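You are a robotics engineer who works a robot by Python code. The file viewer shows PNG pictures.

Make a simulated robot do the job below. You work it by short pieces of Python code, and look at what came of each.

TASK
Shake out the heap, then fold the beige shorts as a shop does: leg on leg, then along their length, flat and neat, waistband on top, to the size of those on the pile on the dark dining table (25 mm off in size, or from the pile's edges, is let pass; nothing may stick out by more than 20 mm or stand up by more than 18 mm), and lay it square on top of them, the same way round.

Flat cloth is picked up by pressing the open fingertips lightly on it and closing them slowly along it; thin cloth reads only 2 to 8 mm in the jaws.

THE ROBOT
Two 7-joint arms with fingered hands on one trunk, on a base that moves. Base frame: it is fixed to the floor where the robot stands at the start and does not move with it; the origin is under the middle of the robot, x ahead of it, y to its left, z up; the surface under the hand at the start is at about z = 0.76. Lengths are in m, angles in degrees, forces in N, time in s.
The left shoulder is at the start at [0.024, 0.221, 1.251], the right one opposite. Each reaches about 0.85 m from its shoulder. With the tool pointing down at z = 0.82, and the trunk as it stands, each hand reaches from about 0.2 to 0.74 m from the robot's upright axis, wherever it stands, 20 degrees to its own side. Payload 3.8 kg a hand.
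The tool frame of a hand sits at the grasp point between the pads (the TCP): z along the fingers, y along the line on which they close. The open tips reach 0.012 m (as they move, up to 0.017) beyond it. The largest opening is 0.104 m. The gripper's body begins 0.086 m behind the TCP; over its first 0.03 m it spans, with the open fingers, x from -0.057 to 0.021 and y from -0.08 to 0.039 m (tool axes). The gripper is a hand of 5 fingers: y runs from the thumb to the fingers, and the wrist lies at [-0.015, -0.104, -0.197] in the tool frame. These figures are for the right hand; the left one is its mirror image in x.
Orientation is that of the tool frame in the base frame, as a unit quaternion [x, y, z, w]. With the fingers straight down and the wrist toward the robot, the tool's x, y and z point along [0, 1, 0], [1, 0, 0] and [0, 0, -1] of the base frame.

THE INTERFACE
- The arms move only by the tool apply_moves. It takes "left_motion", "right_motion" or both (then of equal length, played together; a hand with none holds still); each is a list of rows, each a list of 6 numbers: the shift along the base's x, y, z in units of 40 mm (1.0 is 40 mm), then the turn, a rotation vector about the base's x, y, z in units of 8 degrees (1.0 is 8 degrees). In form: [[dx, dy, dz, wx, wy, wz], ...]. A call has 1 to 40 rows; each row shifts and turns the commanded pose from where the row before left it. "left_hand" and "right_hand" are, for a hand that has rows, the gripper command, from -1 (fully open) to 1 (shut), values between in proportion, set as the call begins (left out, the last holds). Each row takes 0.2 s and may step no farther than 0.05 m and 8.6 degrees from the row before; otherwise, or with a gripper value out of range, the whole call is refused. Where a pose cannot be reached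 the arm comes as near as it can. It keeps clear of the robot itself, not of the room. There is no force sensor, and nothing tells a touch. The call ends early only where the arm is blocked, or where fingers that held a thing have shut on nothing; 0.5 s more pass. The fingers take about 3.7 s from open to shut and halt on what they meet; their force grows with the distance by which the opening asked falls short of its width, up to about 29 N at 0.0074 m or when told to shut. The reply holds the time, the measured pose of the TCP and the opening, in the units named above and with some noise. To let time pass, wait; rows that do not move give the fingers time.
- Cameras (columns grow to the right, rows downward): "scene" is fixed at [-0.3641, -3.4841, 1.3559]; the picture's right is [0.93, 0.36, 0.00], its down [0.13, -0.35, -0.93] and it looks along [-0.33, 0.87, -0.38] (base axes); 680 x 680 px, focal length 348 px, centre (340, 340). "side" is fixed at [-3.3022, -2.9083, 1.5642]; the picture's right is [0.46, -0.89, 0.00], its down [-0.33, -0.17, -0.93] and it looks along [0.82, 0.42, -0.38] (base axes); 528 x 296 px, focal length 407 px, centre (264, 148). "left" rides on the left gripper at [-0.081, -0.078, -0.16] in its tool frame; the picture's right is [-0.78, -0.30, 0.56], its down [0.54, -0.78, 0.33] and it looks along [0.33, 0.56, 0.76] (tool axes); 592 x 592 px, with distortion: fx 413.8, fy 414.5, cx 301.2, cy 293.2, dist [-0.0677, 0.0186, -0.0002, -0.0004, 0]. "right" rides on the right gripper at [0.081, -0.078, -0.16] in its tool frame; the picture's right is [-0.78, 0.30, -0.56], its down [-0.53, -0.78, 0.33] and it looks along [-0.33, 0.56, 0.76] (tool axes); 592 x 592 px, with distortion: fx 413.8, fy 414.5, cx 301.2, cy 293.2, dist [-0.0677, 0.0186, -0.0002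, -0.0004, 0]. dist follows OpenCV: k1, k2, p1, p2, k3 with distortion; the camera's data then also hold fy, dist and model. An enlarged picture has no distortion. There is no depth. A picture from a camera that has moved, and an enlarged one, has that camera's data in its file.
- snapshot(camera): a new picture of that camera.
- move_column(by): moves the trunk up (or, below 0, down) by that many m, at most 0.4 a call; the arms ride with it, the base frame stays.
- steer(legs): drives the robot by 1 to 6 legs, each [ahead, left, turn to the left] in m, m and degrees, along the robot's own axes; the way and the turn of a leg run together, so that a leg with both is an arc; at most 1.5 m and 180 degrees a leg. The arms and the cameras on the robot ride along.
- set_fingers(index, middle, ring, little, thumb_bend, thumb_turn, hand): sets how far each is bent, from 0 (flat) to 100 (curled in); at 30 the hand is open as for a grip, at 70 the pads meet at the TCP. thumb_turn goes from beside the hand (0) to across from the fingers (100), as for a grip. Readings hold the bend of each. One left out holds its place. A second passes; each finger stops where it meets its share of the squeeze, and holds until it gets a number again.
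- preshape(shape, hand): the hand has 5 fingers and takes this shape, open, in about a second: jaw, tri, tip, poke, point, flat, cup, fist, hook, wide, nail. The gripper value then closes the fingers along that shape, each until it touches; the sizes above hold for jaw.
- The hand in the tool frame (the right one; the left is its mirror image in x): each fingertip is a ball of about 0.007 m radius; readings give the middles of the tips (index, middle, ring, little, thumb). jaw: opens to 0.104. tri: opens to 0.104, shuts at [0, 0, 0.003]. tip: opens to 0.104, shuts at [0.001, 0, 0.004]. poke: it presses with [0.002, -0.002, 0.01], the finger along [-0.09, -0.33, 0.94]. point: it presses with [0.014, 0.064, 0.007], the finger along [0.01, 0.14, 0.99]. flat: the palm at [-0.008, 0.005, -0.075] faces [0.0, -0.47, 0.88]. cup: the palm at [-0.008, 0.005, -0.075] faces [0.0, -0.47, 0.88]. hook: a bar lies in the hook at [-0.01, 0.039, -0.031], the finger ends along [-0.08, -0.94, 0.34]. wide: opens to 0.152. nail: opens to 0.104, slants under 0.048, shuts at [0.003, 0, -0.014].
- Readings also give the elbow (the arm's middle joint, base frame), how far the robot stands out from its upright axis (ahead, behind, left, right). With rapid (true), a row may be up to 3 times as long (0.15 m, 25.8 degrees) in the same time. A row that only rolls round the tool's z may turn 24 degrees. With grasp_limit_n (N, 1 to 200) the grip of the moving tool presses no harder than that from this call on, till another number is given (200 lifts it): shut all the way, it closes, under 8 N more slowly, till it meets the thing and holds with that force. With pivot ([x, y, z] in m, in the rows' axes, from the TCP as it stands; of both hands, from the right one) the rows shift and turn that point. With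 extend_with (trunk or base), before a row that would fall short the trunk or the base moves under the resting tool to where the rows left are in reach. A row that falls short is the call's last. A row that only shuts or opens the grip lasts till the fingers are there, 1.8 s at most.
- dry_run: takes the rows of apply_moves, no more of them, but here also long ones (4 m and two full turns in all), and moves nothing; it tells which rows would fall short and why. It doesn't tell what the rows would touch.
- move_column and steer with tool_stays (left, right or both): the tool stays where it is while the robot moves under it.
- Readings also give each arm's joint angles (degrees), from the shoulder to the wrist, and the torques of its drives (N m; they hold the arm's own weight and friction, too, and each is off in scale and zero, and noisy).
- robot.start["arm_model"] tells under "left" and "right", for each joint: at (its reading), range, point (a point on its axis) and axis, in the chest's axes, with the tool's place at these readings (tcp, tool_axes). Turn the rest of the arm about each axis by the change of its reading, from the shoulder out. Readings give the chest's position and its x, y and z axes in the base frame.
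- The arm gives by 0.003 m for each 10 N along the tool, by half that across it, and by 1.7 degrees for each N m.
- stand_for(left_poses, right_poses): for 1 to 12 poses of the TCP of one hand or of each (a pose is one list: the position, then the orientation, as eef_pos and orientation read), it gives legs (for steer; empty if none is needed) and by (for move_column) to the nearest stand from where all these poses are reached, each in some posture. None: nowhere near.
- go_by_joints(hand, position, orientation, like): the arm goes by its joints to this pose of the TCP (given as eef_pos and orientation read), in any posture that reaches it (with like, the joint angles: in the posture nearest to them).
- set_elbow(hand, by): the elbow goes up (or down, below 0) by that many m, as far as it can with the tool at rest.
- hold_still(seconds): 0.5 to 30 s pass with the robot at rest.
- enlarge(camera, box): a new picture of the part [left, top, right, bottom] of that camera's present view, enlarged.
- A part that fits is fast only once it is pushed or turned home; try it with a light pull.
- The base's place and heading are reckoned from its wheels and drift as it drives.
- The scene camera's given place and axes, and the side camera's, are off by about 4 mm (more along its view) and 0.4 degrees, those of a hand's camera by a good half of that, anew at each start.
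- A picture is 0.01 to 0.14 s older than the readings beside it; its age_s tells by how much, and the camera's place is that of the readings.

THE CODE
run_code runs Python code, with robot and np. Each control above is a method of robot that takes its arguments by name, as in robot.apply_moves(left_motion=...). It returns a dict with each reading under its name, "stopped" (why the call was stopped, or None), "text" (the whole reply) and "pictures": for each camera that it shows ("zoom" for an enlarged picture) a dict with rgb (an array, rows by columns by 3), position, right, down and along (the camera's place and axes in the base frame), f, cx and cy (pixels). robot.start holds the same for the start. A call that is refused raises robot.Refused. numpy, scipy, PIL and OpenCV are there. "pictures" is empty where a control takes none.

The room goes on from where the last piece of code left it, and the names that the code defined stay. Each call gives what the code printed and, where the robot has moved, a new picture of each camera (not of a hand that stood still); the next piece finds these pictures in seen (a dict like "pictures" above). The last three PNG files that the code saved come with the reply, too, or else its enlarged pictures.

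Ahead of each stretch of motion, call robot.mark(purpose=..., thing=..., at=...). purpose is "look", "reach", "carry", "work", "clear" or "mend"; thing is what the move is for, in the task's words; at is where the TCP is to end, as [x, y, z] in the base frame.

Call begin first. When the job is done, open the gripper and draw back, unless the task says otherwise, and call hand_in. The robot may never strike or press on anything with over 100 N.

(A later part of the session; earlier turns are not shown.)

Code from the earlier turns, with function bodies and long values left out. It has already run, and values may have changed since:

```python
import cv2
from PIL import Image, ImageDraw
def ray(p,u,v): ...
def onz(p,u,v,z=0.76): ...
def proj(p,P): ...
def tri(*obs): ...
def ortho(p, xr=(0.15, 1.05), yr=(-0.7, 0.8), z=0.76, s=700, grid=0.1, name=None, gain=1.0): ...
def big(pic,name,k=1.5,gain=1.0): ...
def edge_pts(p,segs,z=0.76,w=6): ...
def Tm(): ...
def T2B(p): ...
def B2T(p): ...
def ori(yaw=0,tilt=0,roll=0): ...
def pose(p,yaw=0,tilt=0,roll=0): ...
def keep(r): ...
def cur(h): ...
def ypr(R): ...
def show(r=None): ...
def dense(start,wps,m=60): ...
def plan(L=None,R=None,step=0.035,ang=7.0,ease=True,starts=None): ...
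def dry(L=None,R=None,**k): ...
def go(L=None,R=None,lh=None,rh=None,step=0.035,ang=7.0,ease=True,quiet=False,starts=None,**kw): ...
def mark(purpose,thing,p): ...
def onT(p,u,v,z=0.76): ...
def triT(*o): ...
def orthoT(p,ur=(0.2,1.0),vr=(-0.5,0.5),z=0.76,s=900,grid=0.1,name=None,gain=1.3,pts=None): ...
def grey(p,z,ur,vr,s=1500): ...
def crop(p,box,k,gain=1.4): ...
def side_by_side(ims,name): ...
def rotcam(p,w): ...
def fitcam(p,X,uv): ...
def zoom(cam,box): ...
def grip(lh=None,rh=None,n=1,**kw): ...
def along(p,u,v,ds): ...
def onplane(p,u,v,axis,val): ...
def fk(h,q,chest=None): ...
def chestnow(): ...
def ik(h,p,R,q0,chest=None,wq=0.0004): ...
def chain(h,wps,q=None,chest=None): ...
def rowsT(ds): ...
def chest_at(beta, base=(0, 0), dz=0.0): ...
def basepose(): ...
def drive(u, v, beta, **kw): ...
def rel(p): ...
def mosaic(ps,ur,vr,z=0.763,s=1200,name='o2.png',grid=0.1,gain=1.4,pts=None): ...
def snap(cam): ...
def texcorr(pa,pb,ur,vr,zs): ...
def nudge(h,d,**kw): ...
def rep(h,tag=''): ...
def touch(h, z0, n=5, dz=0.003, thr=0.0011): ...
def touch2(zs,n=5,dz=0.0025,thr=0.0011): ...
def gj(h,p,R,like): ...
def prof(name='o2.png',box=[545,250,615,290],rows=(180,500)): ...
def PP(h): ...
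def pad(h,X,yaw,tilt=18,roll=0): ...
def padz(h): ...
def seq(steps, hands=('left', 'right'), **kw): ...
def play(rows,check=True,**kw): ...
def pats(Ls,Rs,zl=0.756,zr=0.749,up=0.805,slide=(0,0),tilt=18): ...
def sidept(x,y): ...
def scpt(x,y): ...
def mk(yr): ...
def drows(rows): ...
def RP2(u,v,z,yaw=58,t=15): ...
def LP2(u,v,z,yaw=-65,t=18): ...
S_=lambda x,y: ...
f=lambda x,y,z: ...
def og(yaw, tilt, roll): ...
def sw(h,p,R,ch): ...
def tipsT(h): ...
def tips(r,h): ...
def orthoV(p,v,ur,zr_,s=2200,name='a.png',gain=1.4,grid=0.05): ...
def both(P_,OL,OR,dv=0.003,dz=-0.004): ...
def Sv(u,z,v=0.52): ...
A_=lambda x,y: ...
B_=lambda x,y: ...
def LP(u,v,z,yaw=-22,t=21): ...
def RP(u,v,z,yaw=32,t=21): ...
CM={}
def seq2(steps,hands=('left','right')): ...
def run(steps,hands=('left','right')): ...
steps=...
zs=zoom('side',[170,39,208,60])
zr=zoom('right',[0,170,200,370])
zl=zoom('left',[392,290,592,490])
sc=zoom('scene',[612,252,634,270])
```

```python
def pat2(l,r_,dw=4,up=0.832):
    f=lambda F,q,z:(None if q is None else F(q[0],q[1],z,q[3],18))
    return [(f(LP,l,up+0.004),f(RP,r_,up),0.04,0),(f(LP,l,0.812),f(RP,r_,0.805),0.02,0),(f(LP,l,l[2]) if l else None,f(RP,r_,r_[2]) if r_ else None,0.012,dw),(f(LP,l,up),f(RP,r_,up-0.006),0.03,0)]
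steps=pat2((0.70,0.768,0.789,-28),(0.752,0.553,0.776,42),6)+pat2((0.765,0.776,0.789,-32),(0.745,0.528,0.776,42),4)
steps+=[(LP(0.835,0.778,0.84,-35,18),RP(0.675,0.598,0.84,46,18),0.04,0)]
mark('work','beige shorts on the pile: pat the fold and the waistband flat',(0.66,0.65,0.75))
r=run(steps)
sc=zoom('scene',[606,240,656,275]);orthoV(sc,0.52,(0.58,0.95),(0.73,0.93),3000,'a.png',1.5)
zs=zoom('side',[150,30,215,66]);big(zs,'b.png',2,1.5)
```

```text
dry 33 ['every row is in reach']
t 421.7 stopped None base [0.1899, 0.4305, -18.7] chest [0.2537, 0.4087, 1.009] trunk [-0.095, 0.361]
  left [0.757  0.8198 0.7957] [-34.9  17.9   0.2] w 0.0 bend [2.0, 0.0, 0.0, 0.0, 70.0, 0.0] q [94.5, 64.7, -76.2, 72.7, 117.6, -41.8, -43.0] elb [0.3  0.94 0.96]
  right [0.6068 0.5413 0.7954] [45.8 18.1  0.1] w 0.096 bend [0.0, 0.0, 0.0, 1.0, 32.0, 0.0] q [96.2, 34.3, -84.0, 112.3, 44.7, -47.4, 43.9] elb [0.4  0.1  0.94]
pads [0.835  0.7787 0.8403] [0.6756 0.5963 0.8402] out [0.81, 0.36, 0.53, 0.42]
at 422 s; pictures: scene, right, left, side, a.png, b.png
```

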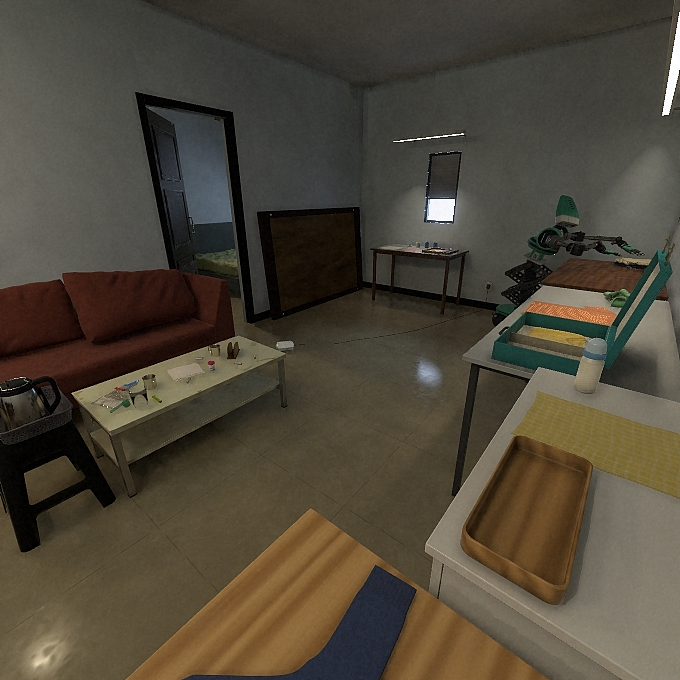

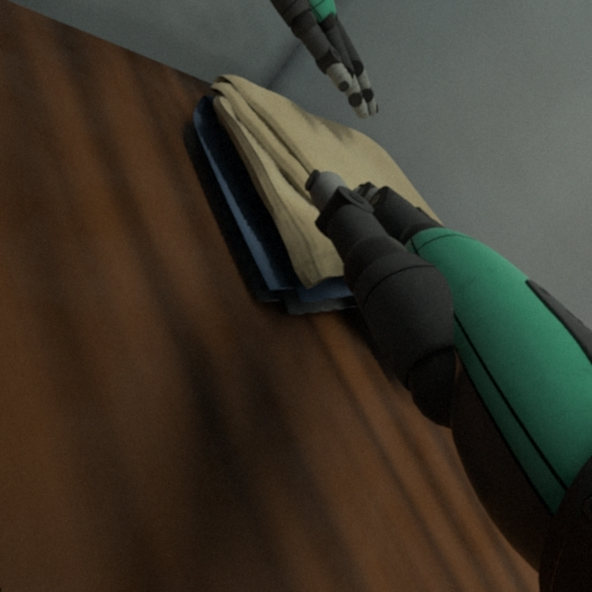

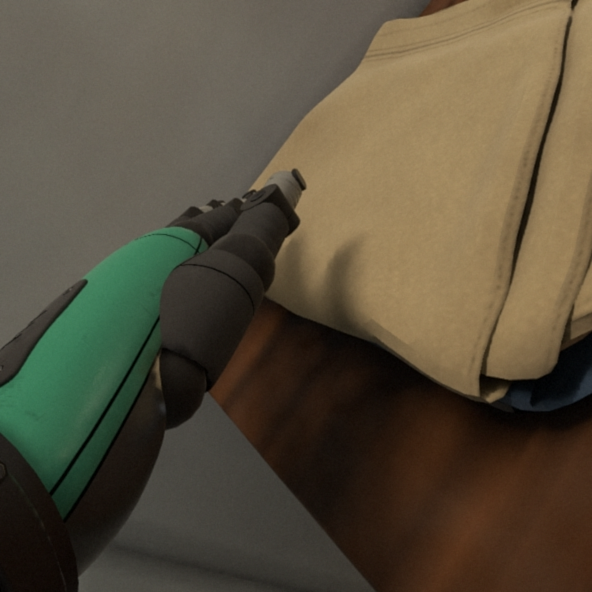

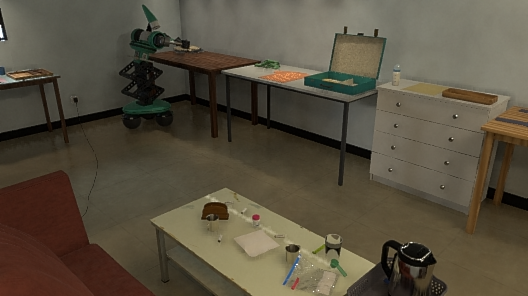

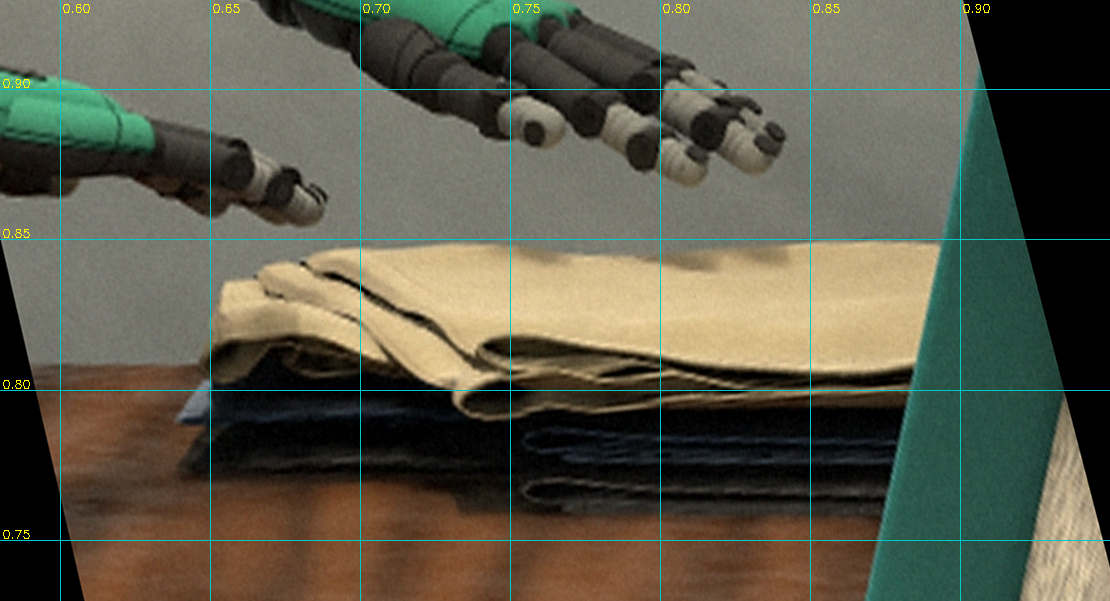

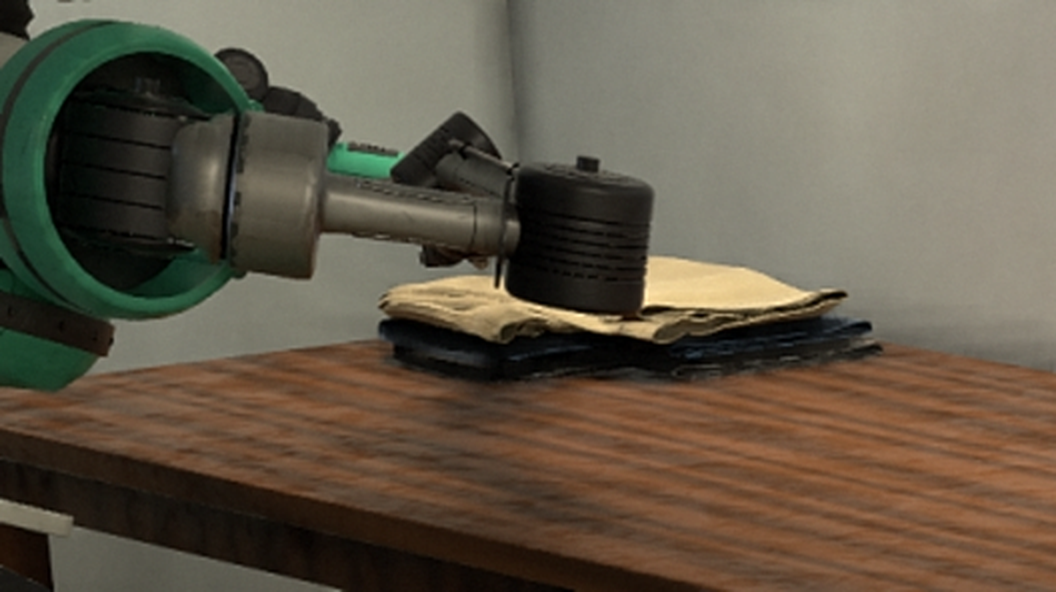

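```python
steps=pat2((0.845,0.778,0.789,-35),(0.665,0.604,0.776,46),6)+pat2((0.912,0.772,0.789,-30),(0.668,0.645,0.778,50),4)
steps+=[(LP(0.918,0.64,0.838,-22,18),RP(0.68,0.52,0.89,42,14),0.04,0),(LP(0.921,0.637,0.812,-22,18),RP(0.70,0.51,0.92,40,12),0.03,0),(LP(0.921,0.637,0.789,-22,18),None,0.012,5),(LP(0.92,0.64,0.835,-22,18),None,0.03,0),
        (((0.765,0.76,0.99),ori(-38,0,0)),((0.665,0.52,0.99),ori(34,0,0)),0.04,0)]
mark('work','beige shorts on the pile: pat the hem, the fold and the far edge flat',(0.72,0.64,0.99))
r=run(steps)
PL=snap('left');PR=snap('right')
sc=zoom('scene',[606,240,656,275]);orthoV(sc,0.52,(0.58,0.95),(0.73,0.93),3000,'a.png',1.5)
zs=zoom('side',[170,39,208,60]);big(zs,'b.png',2,1.5)
mosaic([PR,PL],(0.6,1.0),(0.47,0.87),0.80,2500,'c.png',0.05,1.5)
```

```text
dry 48 ['every row is in reach']
t 433.0 stopped None base [0.1899, 0.4305, -18.7] chest [0.2541, 0.4086, 1.0082] trunk [-0.095, 0.361]
  left [0.7646 0.7598 0.9903] [-37.9   0.1   0.1] w 0.0 bend [0.0, 1.0, 0.0, 0.0, 70.0, 0.0] q [127.5, 41.4, -86.2, 49.9, 107.4, -77.6, -27.2] elb [0.38 0.86 1.07]
  right [0.6652 0.5193 0.9904] [33.8 -0.   0. ] w 0.0 bend [0.0, 0.0, 0.0, 1.0, 32.0, 0.0] q [122.8, 17.2, -75.4, 78.9, 81.2, -78.0, 29.4] elb [0.43 0.18 1.07]
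pads [0.8478 0.7089 1.0061] [0.7519 0.5642 1.0059] out [0.82, 0.36, 0.45, 0.36]
at 433 s; pictures: scene, right, left, side, a.png, b.png, c.png
```

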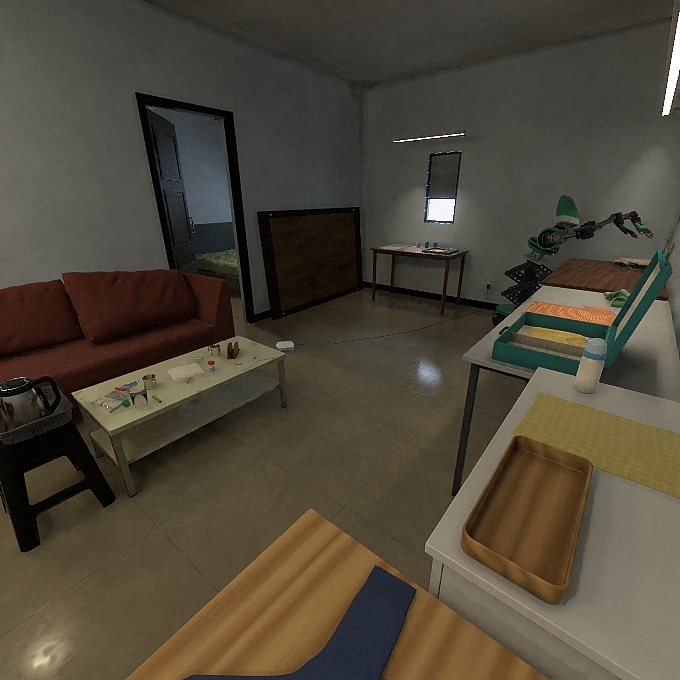

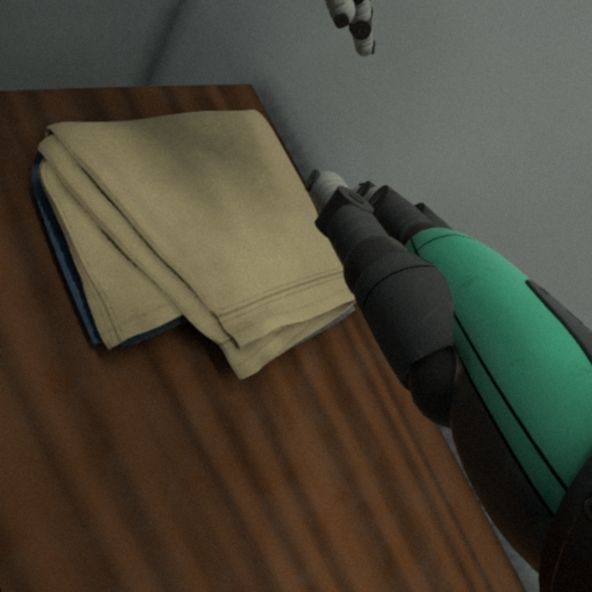

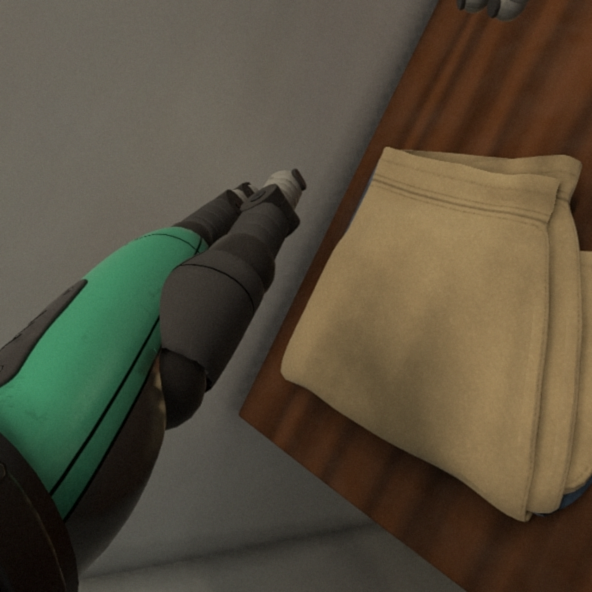

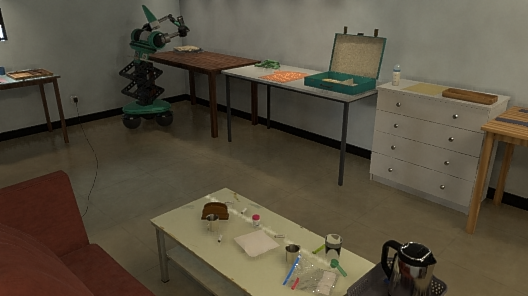

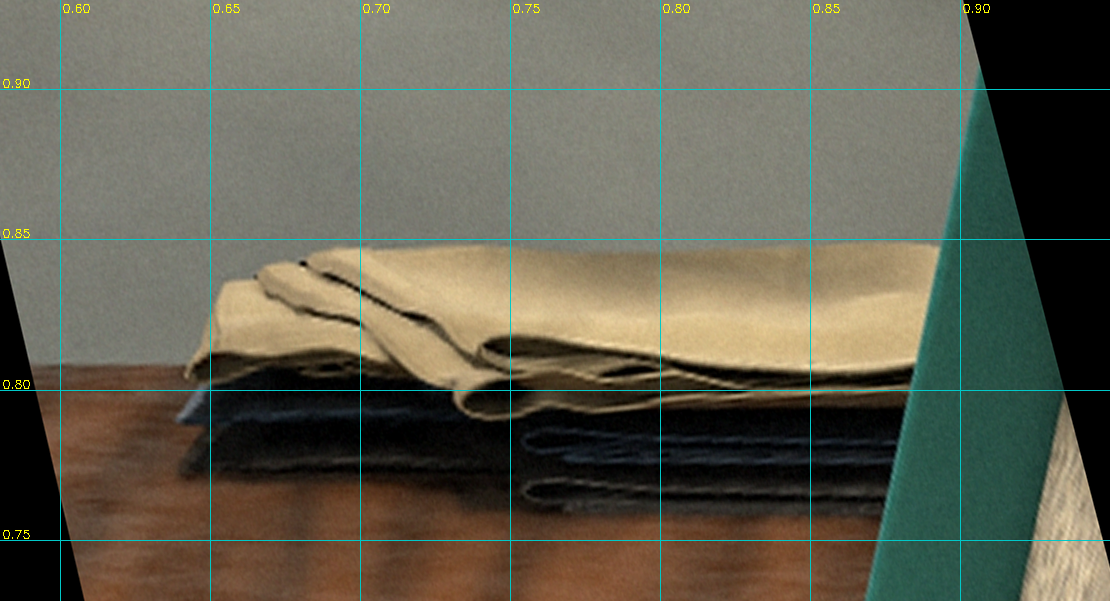

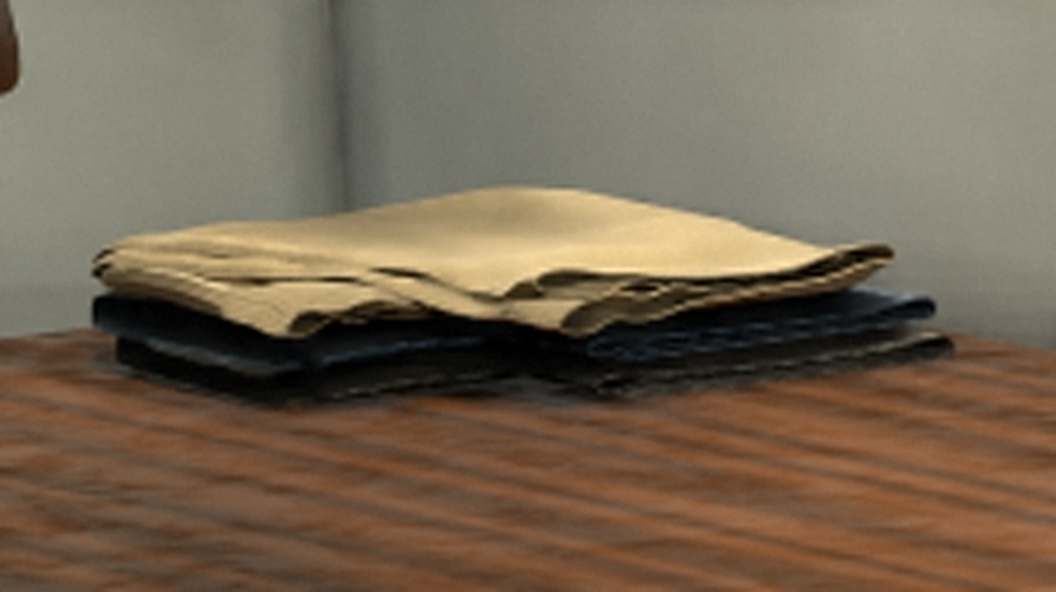

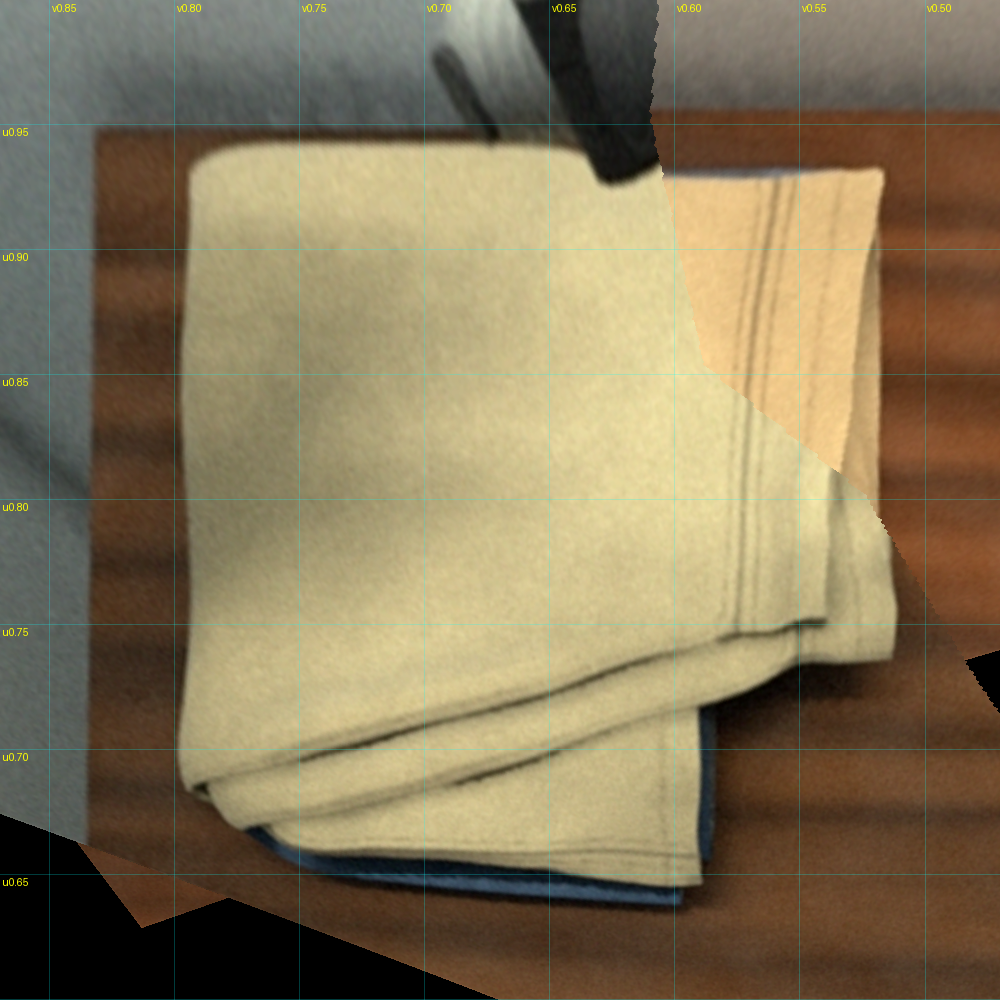

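```python
zl=zoom('left',[232,140,592,530]);zr=zoom('right',[20,70,370,400])
big(zl,'a.png',1.9,1.6);big(zr,'b.png',1.9,1.7)
orthoT(zl,(0.62,0.98),(0.48,0.84),0.80,3000,0.02,'c.png',1.5)
print(B2T(zl['position']),B2T(zr['position']))
```

```text
[0.65200942 0.74327824 1.1503    ] [0.55517821 0.54365357 1.15      ]
at 433 s; pictures: a.png, b.png, c.png
```

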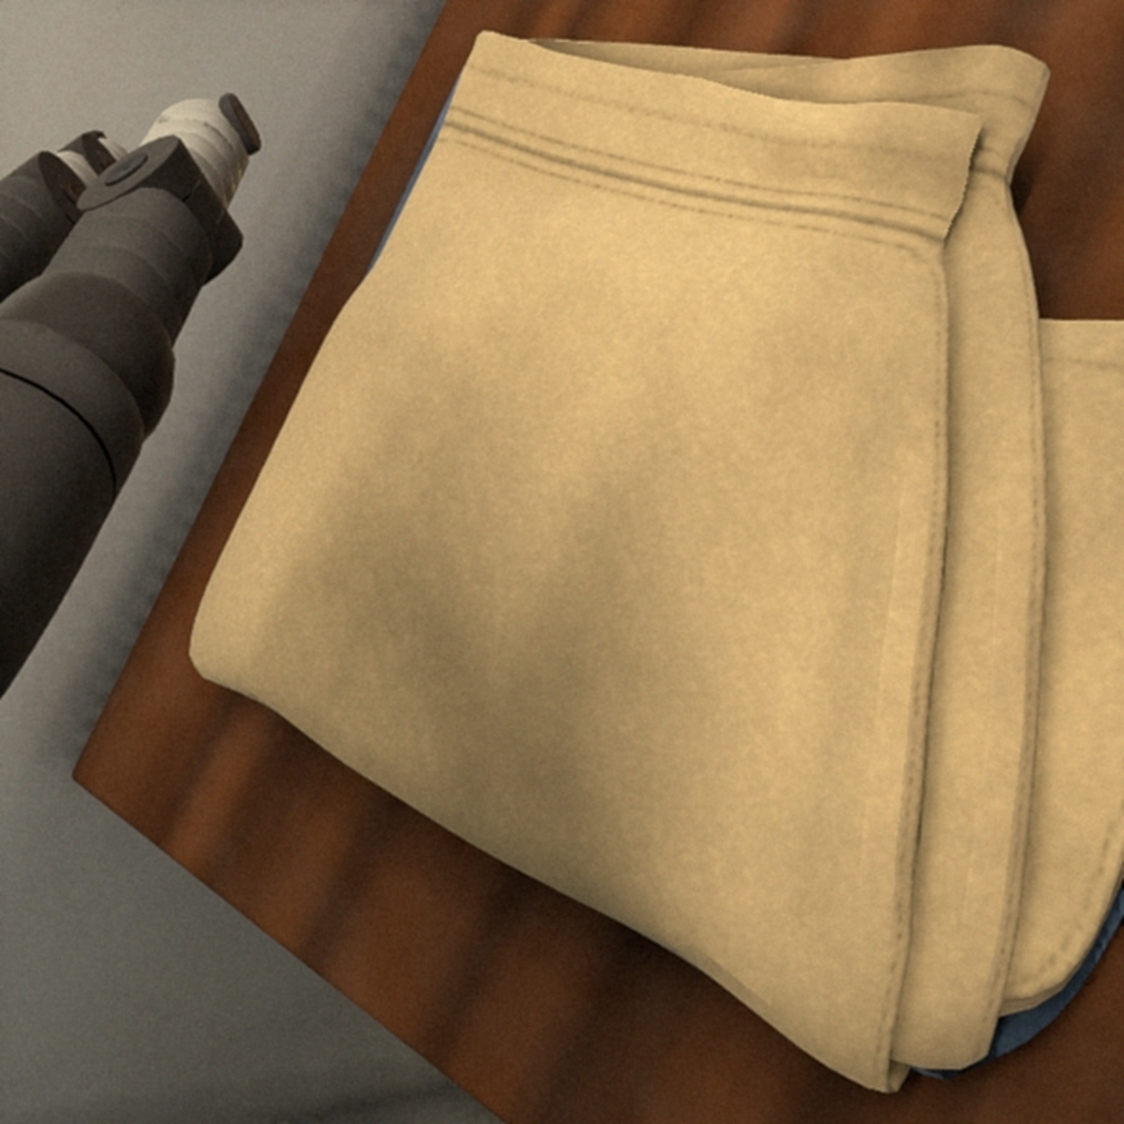

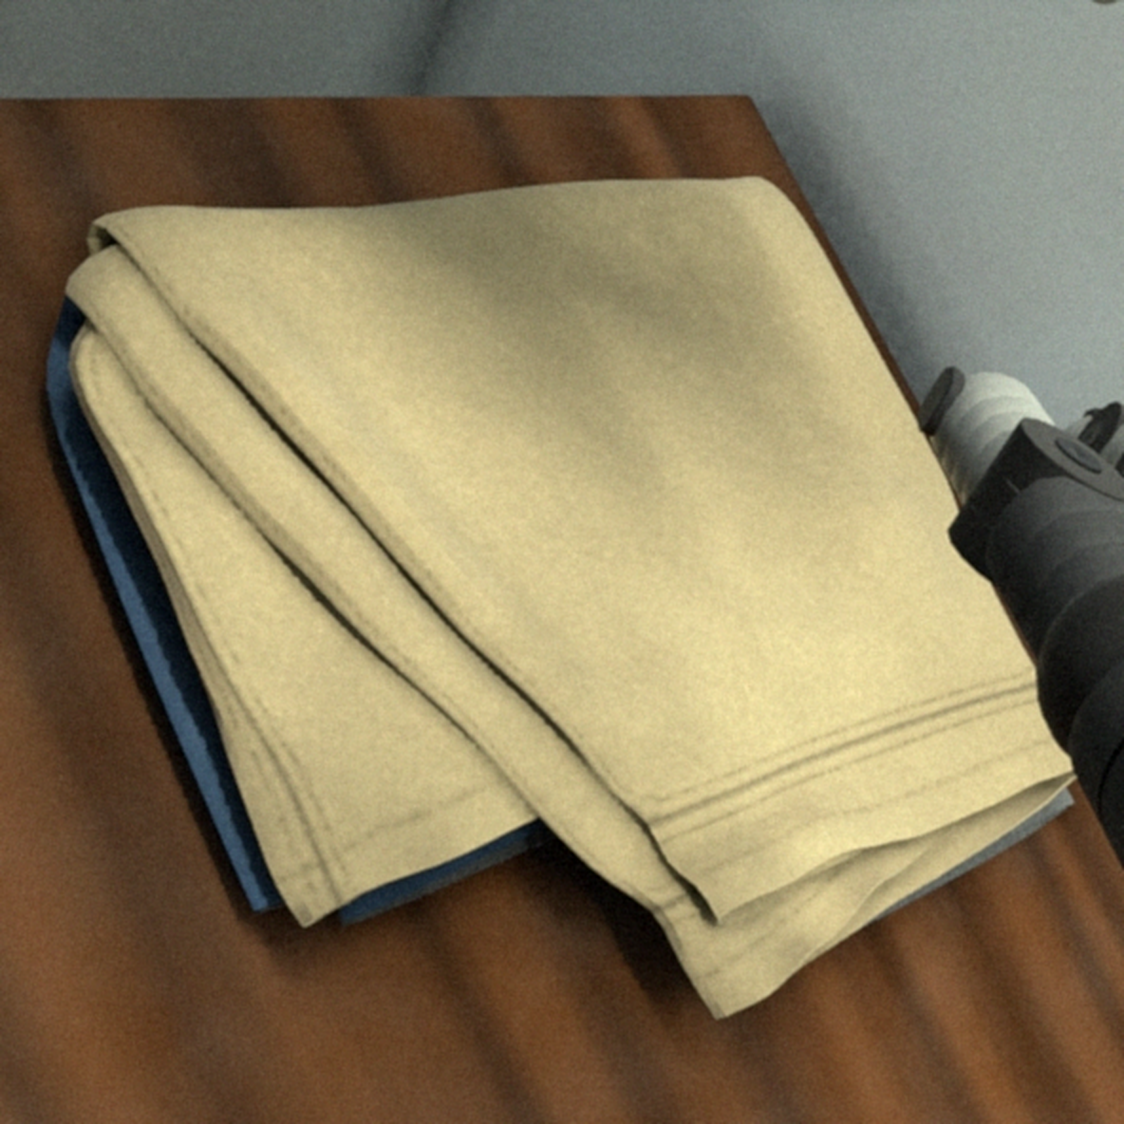

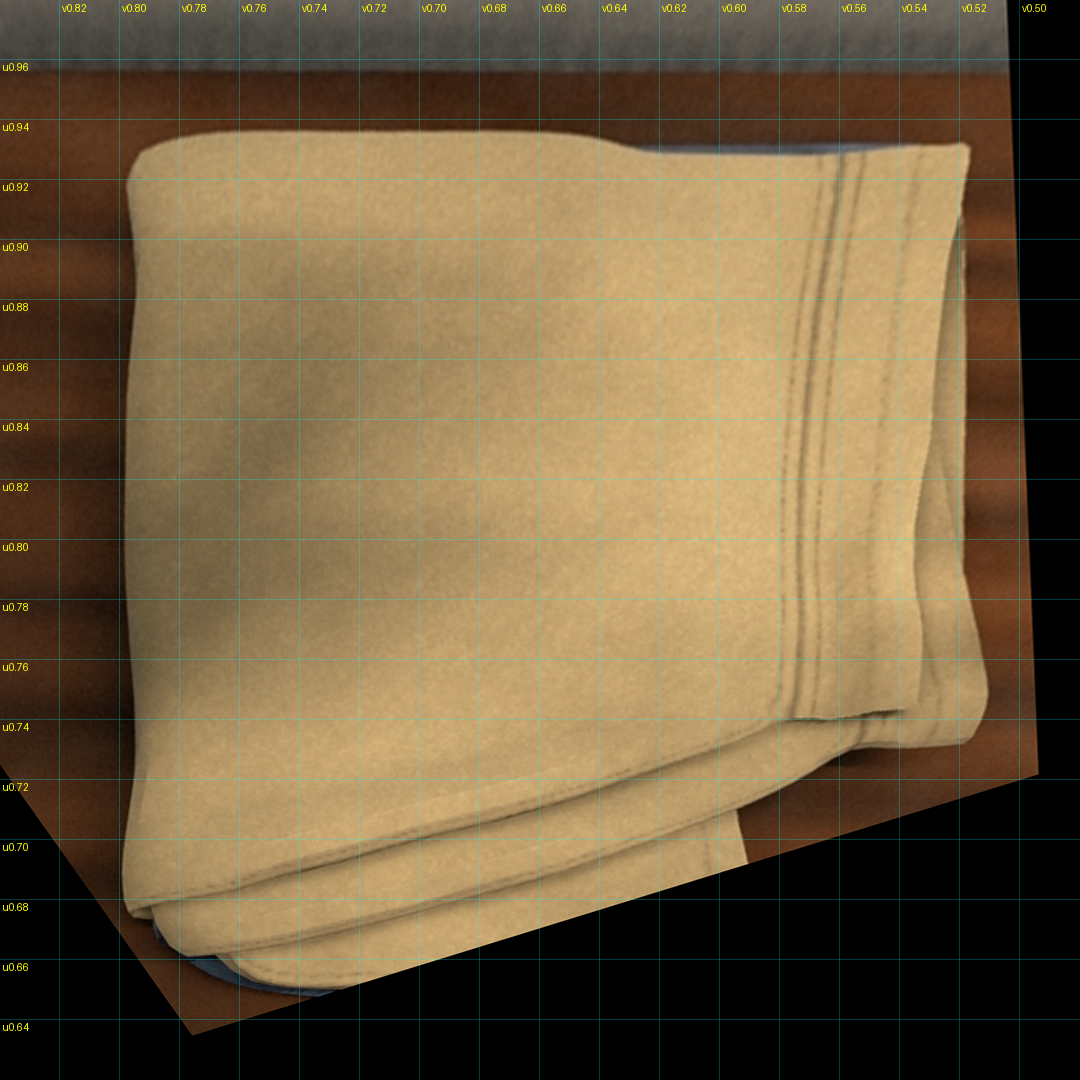

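```python
zs=zoom('side',[170,42,208,56]);im=zs['rgb'].astype(float);H,W=im.shape[:2];print(H,W)
yel=(im[...,0]-im[...,2]);c=B2T(zs['position'])
out=[]
for x in range(50,450,16):
    col=cv2.GaussianBlur(yel,(0,0),0.8)[:,x];ys=np.where(col>28)[0]
    if not len(ys):continue
    y=ys[0]-0.5;a=onT(zs,x,y,0.8);d_=a-c
    p1=c+d_*(0.778-c[1])/d_[1];p2=c+d_*(0.922-c[0])/d_[0]
    p=p1 if p1[0]<0.922 else p2
    out.append(p.round(3))
print(np.array(out))
print('blue far waist top',onT(zs,*proj(zs,T2B((0.944,0.517,0.787))),0.787), proj(zs,T2B((0.944,0.517,0.787))),proj(zs,T2B((0.672,0.79,0.787))))
v=np.clip(im*1.6,0,255).astype(np.uint8);v=cv2.resize(v,None,fx=2.2,fy=2.2,interpolation=cv2.INTER_CUBIC)
for z,col in ((0.787,(0,255,255)),(0.82,(255,0,0))):
    pts=np.array([proj(zs,T2B(p+(z,)))*2.2+0.6 for p in ((0.672,0.785),(0.935,0.785),(0.935,0.517),(0.755,0.517))]).astype(np.int32)
    cv2.polylines(v,[pts],False,col,1)
Image.fromarray(v).save('a.png')
sc=zoom('scene',[612,250,652,272]);orthoV(sc,0.775,(0.62,0.92),(0.76,0.86),3800,'b.png',1.6,0.01)
```

```text
296 528
[[0.662 0.778 0.754]
 [0.686 0.778 0.815]
 [0.703 0.778 0.815]
 [0.721 0.778 0.816]
 [0.738 0.778 0.816]
 [0.756 0.778 0.814]
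 [0.773 0.778 0.813]
 [0.791 0.778 0.813]
 [0.809 0.778 0.813]
 [0.827 0.778 0.814]
 [0.845 0.778 0.814]
 [0.863 0.778 0.815]
 [0.881 0.778 0.816]
 [0.899 0.778 0.815]
 [0.917 0.778 0.814]
 [0.922 0.759 0.814]
 [0.922 0.734 0.814]
 [0.922 0.708 0.812]
 [0.922 0.683 0.812]
 [0.922 0.658 0.812]
 [0.922 0.633 0.811]
 [0.922 0.608 0.808]
 [0.922 0.584 0.807]
 [0.922 0.559 0.807]
 [0.922 0.535 0.802]]
blue far waist top [0.94524664 0.51801995 0.787     ] [466.74729508 154.27373301] [ 48.80114073 155.62426028]
at 433 s; pictures: a.png, b.png
```

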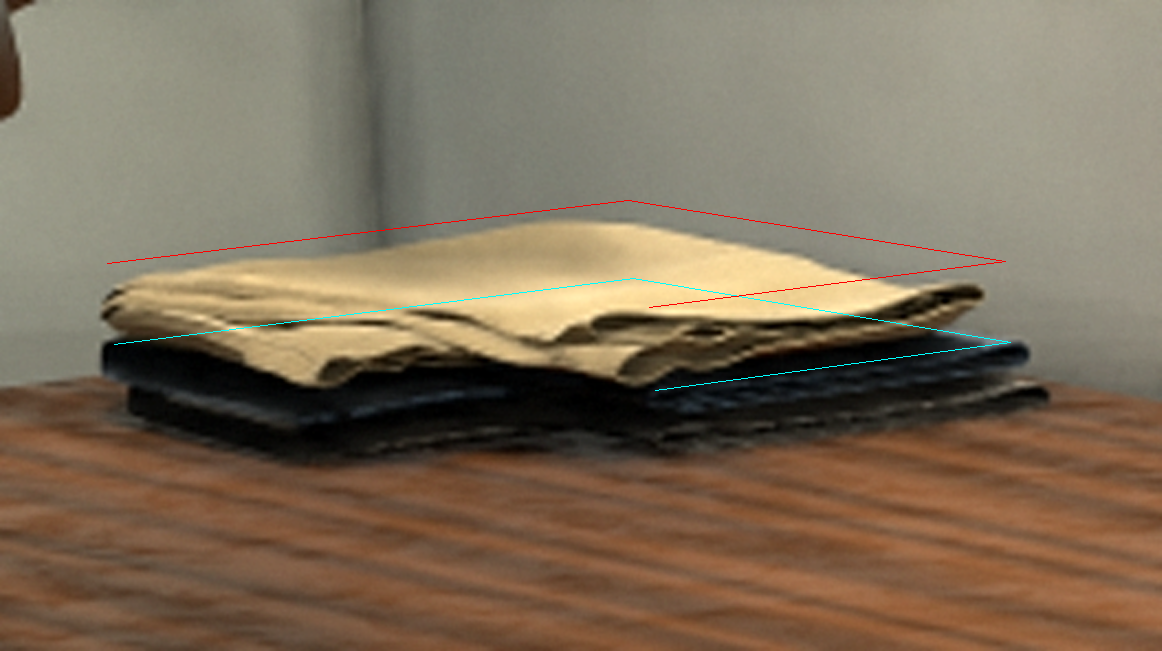

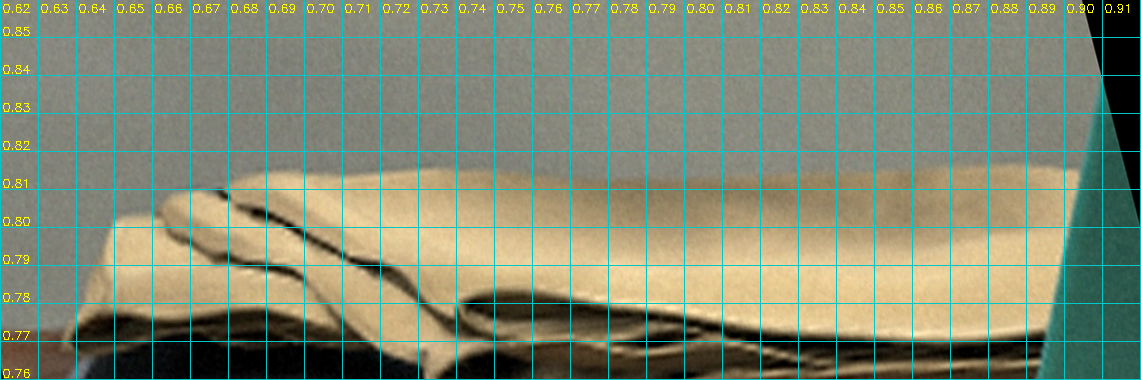

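```python
def avgzoom(cam,box,n=5):
    ps=[zoom(cam,box) for _ in range(n)];p=dict(ps[0]);p['rgb']=np.mean([q['rgb'].astype(np.float32) for q in ps],0)
    for k in ('position','right','down','along'): p[k]=np.mean([np.array(q[k]) for q in ps],0)
    return p
ZL=avgzoom('left',[222,130,592,540],6);ZR=avgzoom('right',[10,60,380,410],6)
def warp(p,U,V,z,img):
    X=np.stack([U,V,np.full_like(U,z)],-1).reshape(-1,3)@Tm().T
    xy=proj(p,X).reshape(U.shape+(2,)).astype(np.float32)
    return cv2.remap(img,xy[...,0],xy[...,1],cv2.INTER_LINEAR,borderValue=0)
S_=1000;U,V=np.meshgrid(np.arange(0.98,0.60,-1/S_),np.arange(0.86,0.46,-1/S_),indexing='ij')
g=lambda p:np.log(p['rgb'].mean(2)+5).astype(np.float32)
def bp(a,s1=0.9,s2=3.5): return cv2.GaussianBlur(a,(0,0),s1)-cv2.GaussianBlur(a,(0,0),s2)
a=bp(warp(ZL,U,V,0.808,g(ZL)));b=bp(warp(ZR,U,V,0.808,g(ZR)))
v=np.clip(np.hstack([a,b])*9000+128,0,255).astype(np.uint8);Image.fromarray(v).resize((1600,760)).save('a.png')
```

```text
at 433 s; pictures: a.png
```

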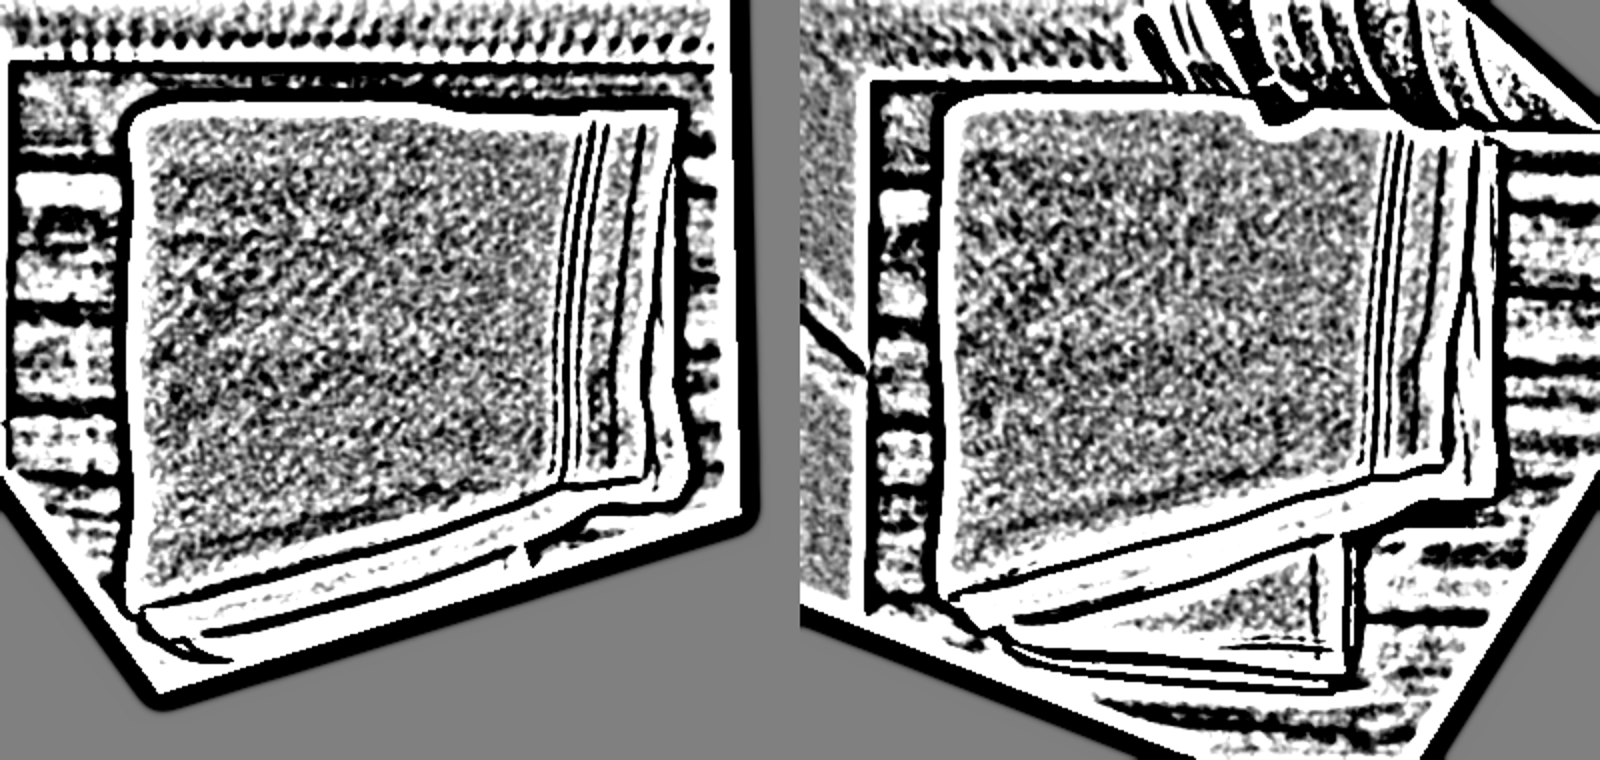

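```python
def hmap(ZL,ZR,show_=True):
    a=np.clip(bp(warp(ZL,U,V,0.808,g(ZL)),0.7,3),-0.02,0.02);b=np.clip(bp(warp(ZR,U,V,0.808,g(ZR)),0.7,3),-0.02,0.02)
    cl=B2T(ZL['position']);cr=B2T(ZR['position']);base=(cl-cr)[:2];hh=cl[2]-0.808;e=base/np.linalg.norm(base);n=np.array([-e[1],e[0]])
    res={}
    for u in np.arange(0.905,0.70,-0.025):
        row=[]
        for v in np.arange(0.77,0.59,-0.025):
            i=int(round((0.98-u)*S_));j=int(round((0.86-v)*S_));w=15;m=16
            t=a[i-w:i+w+1,j-w:j+w+1];s=b[i-w-m:i+w+m+1,j-w-m:j+w+m+1]
            c=cv2.matchTemplate(s,t,cv2.TM_CCOEFF_NORMED);k=np.unravel_index(c.argmax(),c.shape)
            sub=[0,0]
            for ax in (0,1):
                if 0<k[ax]<2*m:
                    km=list(k);kp=list(k);km[ax]-=1;kp[ax]+=1;y0,y1,y2=c[tuple(km)],c[k],c[tuple(kp)];sub[ax]=0.5*(y0-y2)/(y0-2*y1+y2)
            d=-np.array([k[0]+sub[0]-m,k[1]+sub[1]-m])/S_   # R minus L, in u,v
            s_=d@e;dz=hh*s_/(np.linalg.norm(base)+s_)
            row.append('%5.1f/%4.1f(%.1f)'%((0.808+dz)*1000,d@n*1000,c.max()))
        print('%.3f'%u,' '.join(row))
hmap(ZL,ZR)
print('table corner',triT((zl,73/1.9,776/1.9),(zr,750/1.9,96/1.9)))
print('top waist corner',triT((zl,980/1.9,116/1.9),(zr,718/1.9,918/1.9)))
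print('stitch near end',triT((zl,945/1.9,238/1.9),(zr,648/1.9,824/1.9)))
```

```text
0.905 809.5/-6.0(0.6) 808.0/-5.7(0.7) 806.1/-5.6(0.7) 805.5/-5.6(0.7) 806.3/-5.4(0.7) 809.8/-5.1(0.3) 805.3/ 2.3(0.5) 803.1/-4.8(0.8)
0.880 809.9/-6.2(0.6) 807.1/-5.8(0.6) 804.9/-5.8(0.7) 804.3/-5.7(0.7) 806.3/-5.7(0.6) 811.3/-5.7(0.5) 810.8/-5.5(0.7) 806.8/-5.2(0.4)
0.855 807.2/-6.4(0.4) 804.7/-6.2(0.6) 804.0/-5.8(0.6) 803.7/-5.9(0.7) 805.4/-6.0(0.6) 807.5/-5.8(0.7) 808.2/-5.7(0.7) 800.6/-5.9(0.5)
0.830 807.1/-6.7(0.5) 805.4/-6.3(0.5) 805.6/-6.2(0.7) 804.3/-6.3(0.8) 804.9/-6.1(0.7) 806.3/-6.1(0.8) 808.0/-6.2(0.7) 802.8/-9.3(0.6)
0.805 807.6/-7.0(0.6) 806.6/-6.9(0.7) 806.0/-6.5(0.7) 805.2/-6.4(0.8) 805.3/-6.3(0.8) 806.1/-6.4(0.8) 808.4/-6.4(0.7) 802.2/-6.3(0.7)
0.780 809.2/-7.1(0.6) 807.3/-6.8(0.7) 805.7/-6.7(0.7) 805.2/-6.6(0.8) 805.5/-6.4(0.8) 806.5/-6.6(0.7) 808.7/-6.5(0.8) 804.4/-6.6(0.7)
0.755 810.2/-7.4(0.6) 807.1/-7.1(0.6) 805.8/-6.9(0.8) 805.5/-6.9(0.7) 806.1/-6.9(0.8) 807.8/-6.8(0.7) 810.2/-7.0(0.7) 805.2/-7.1(0.6)
0.730 809.0/-7.2(0.6) 806.6/-7.3(0.7) 806.3/-7.3(0.7) 813.8/-7.4(0.4) 808.0/-7.2(0.6) 809.7/-7.1(0.8) 810.6/-7.0(0.8) 804.4/-7.0(0.6)
0.705 810.2/-7.6(0.6) 790.6/-14.5(0.5) 802.3/-10.8(0.7) 798.5/-13.0(0.7) 802.8/-10.7(0.8) 811.0/-5.9(0.9) 817.3/-1.4(0.8) 823.3/ 4.0(0.4)
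table corner (array([1.0044, 0.874 , 0.7474]), [0.003, 0.003])
top waist corner (array([0.7439, 0.5407, 0.8124]), [0.0025, 0.0025])
stitch near end (array([0.7419, 0.5758, 0.8048]), [0.003, 0.003])
at 433 s; pictures: none, as the robot has not moved
```

```python
steps=[(LP(0.89,0.60,0.90,-42,14),RP(0.775,0.505,0.90,28,14),0.04,0),(LP(0.905,0.552,0.832,-45,16),RP(0.786,0.506,0.826,25,16),0.025,0)]
mark('reach','beige shorts, waistband: to slide it into line with the pile',(0.77,0.53,0.79))
r=run(steps)
print(tipsT('right'),tipsT('left'))
PR=snap('right');PL=snap('left')
zr=zoom('right',[150,90,450,390]);big(zr,'a.png',1.7,2.0)
sc=zoom('scene',[612,245,656,275]);orthoV(sc,0.52,(0.62,0.92),(0.75,0.90),3500,'b.png',1.5)
orthoT(PR,(0.65,0.95),(0.45,0.68),0.80,3000,0.02,'c.png',1.8)
```

```text
dry 9 ['every row is in reach']
t 435.4 stopped None base [0.1899, 0.4305, -18.7] chest [0.2537, 0.4088, 1.0083] trunk [-0.095, 0.361]
  left [0.8333 0.6072 0.791 ] [-44.8  16.    0. ] w 0.0 bend [0.0, 1.0, 0.0, 0.0, 70.0, 0.0] q [101.2, 32.0, -81.7, 52.8, 111.0, -42.3, -37.3] elb [0.42 0.82 0.96]
  right [0.7003 0.4774 0.785 ] [25.  16.3  0.1] w 0.0 bend [0.0, 0.0, 0.0, 1.0, 32.0, 0.0] q [100.6, 33.1, -87.8, 100.2, 40.1, -52.1, 57.1] elb [0.41 0.11 0.96]
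pads [0.9042 0.5524 0.8326] [0.7854 0.505  0.8271] out [0.88, 0.36, 0.42, 0.42]
[[0.773 0.524 0.835]
 [0.791 0.509 0.833]
 [0.793 0.485 0.836]
 [0.779 0.454 0.84 ]
 [0.721 0.532 0.847]] [[0.886 0.539 0.841]
 [0.908 0.548 0.834]
 [0.918 0.57  0.841]
 [0.916 0.603 0.848]
 [0.835 0.55  0.851]]
at 435 s; pictures: scene, right, left, side, a.png, b.png, c.png
```

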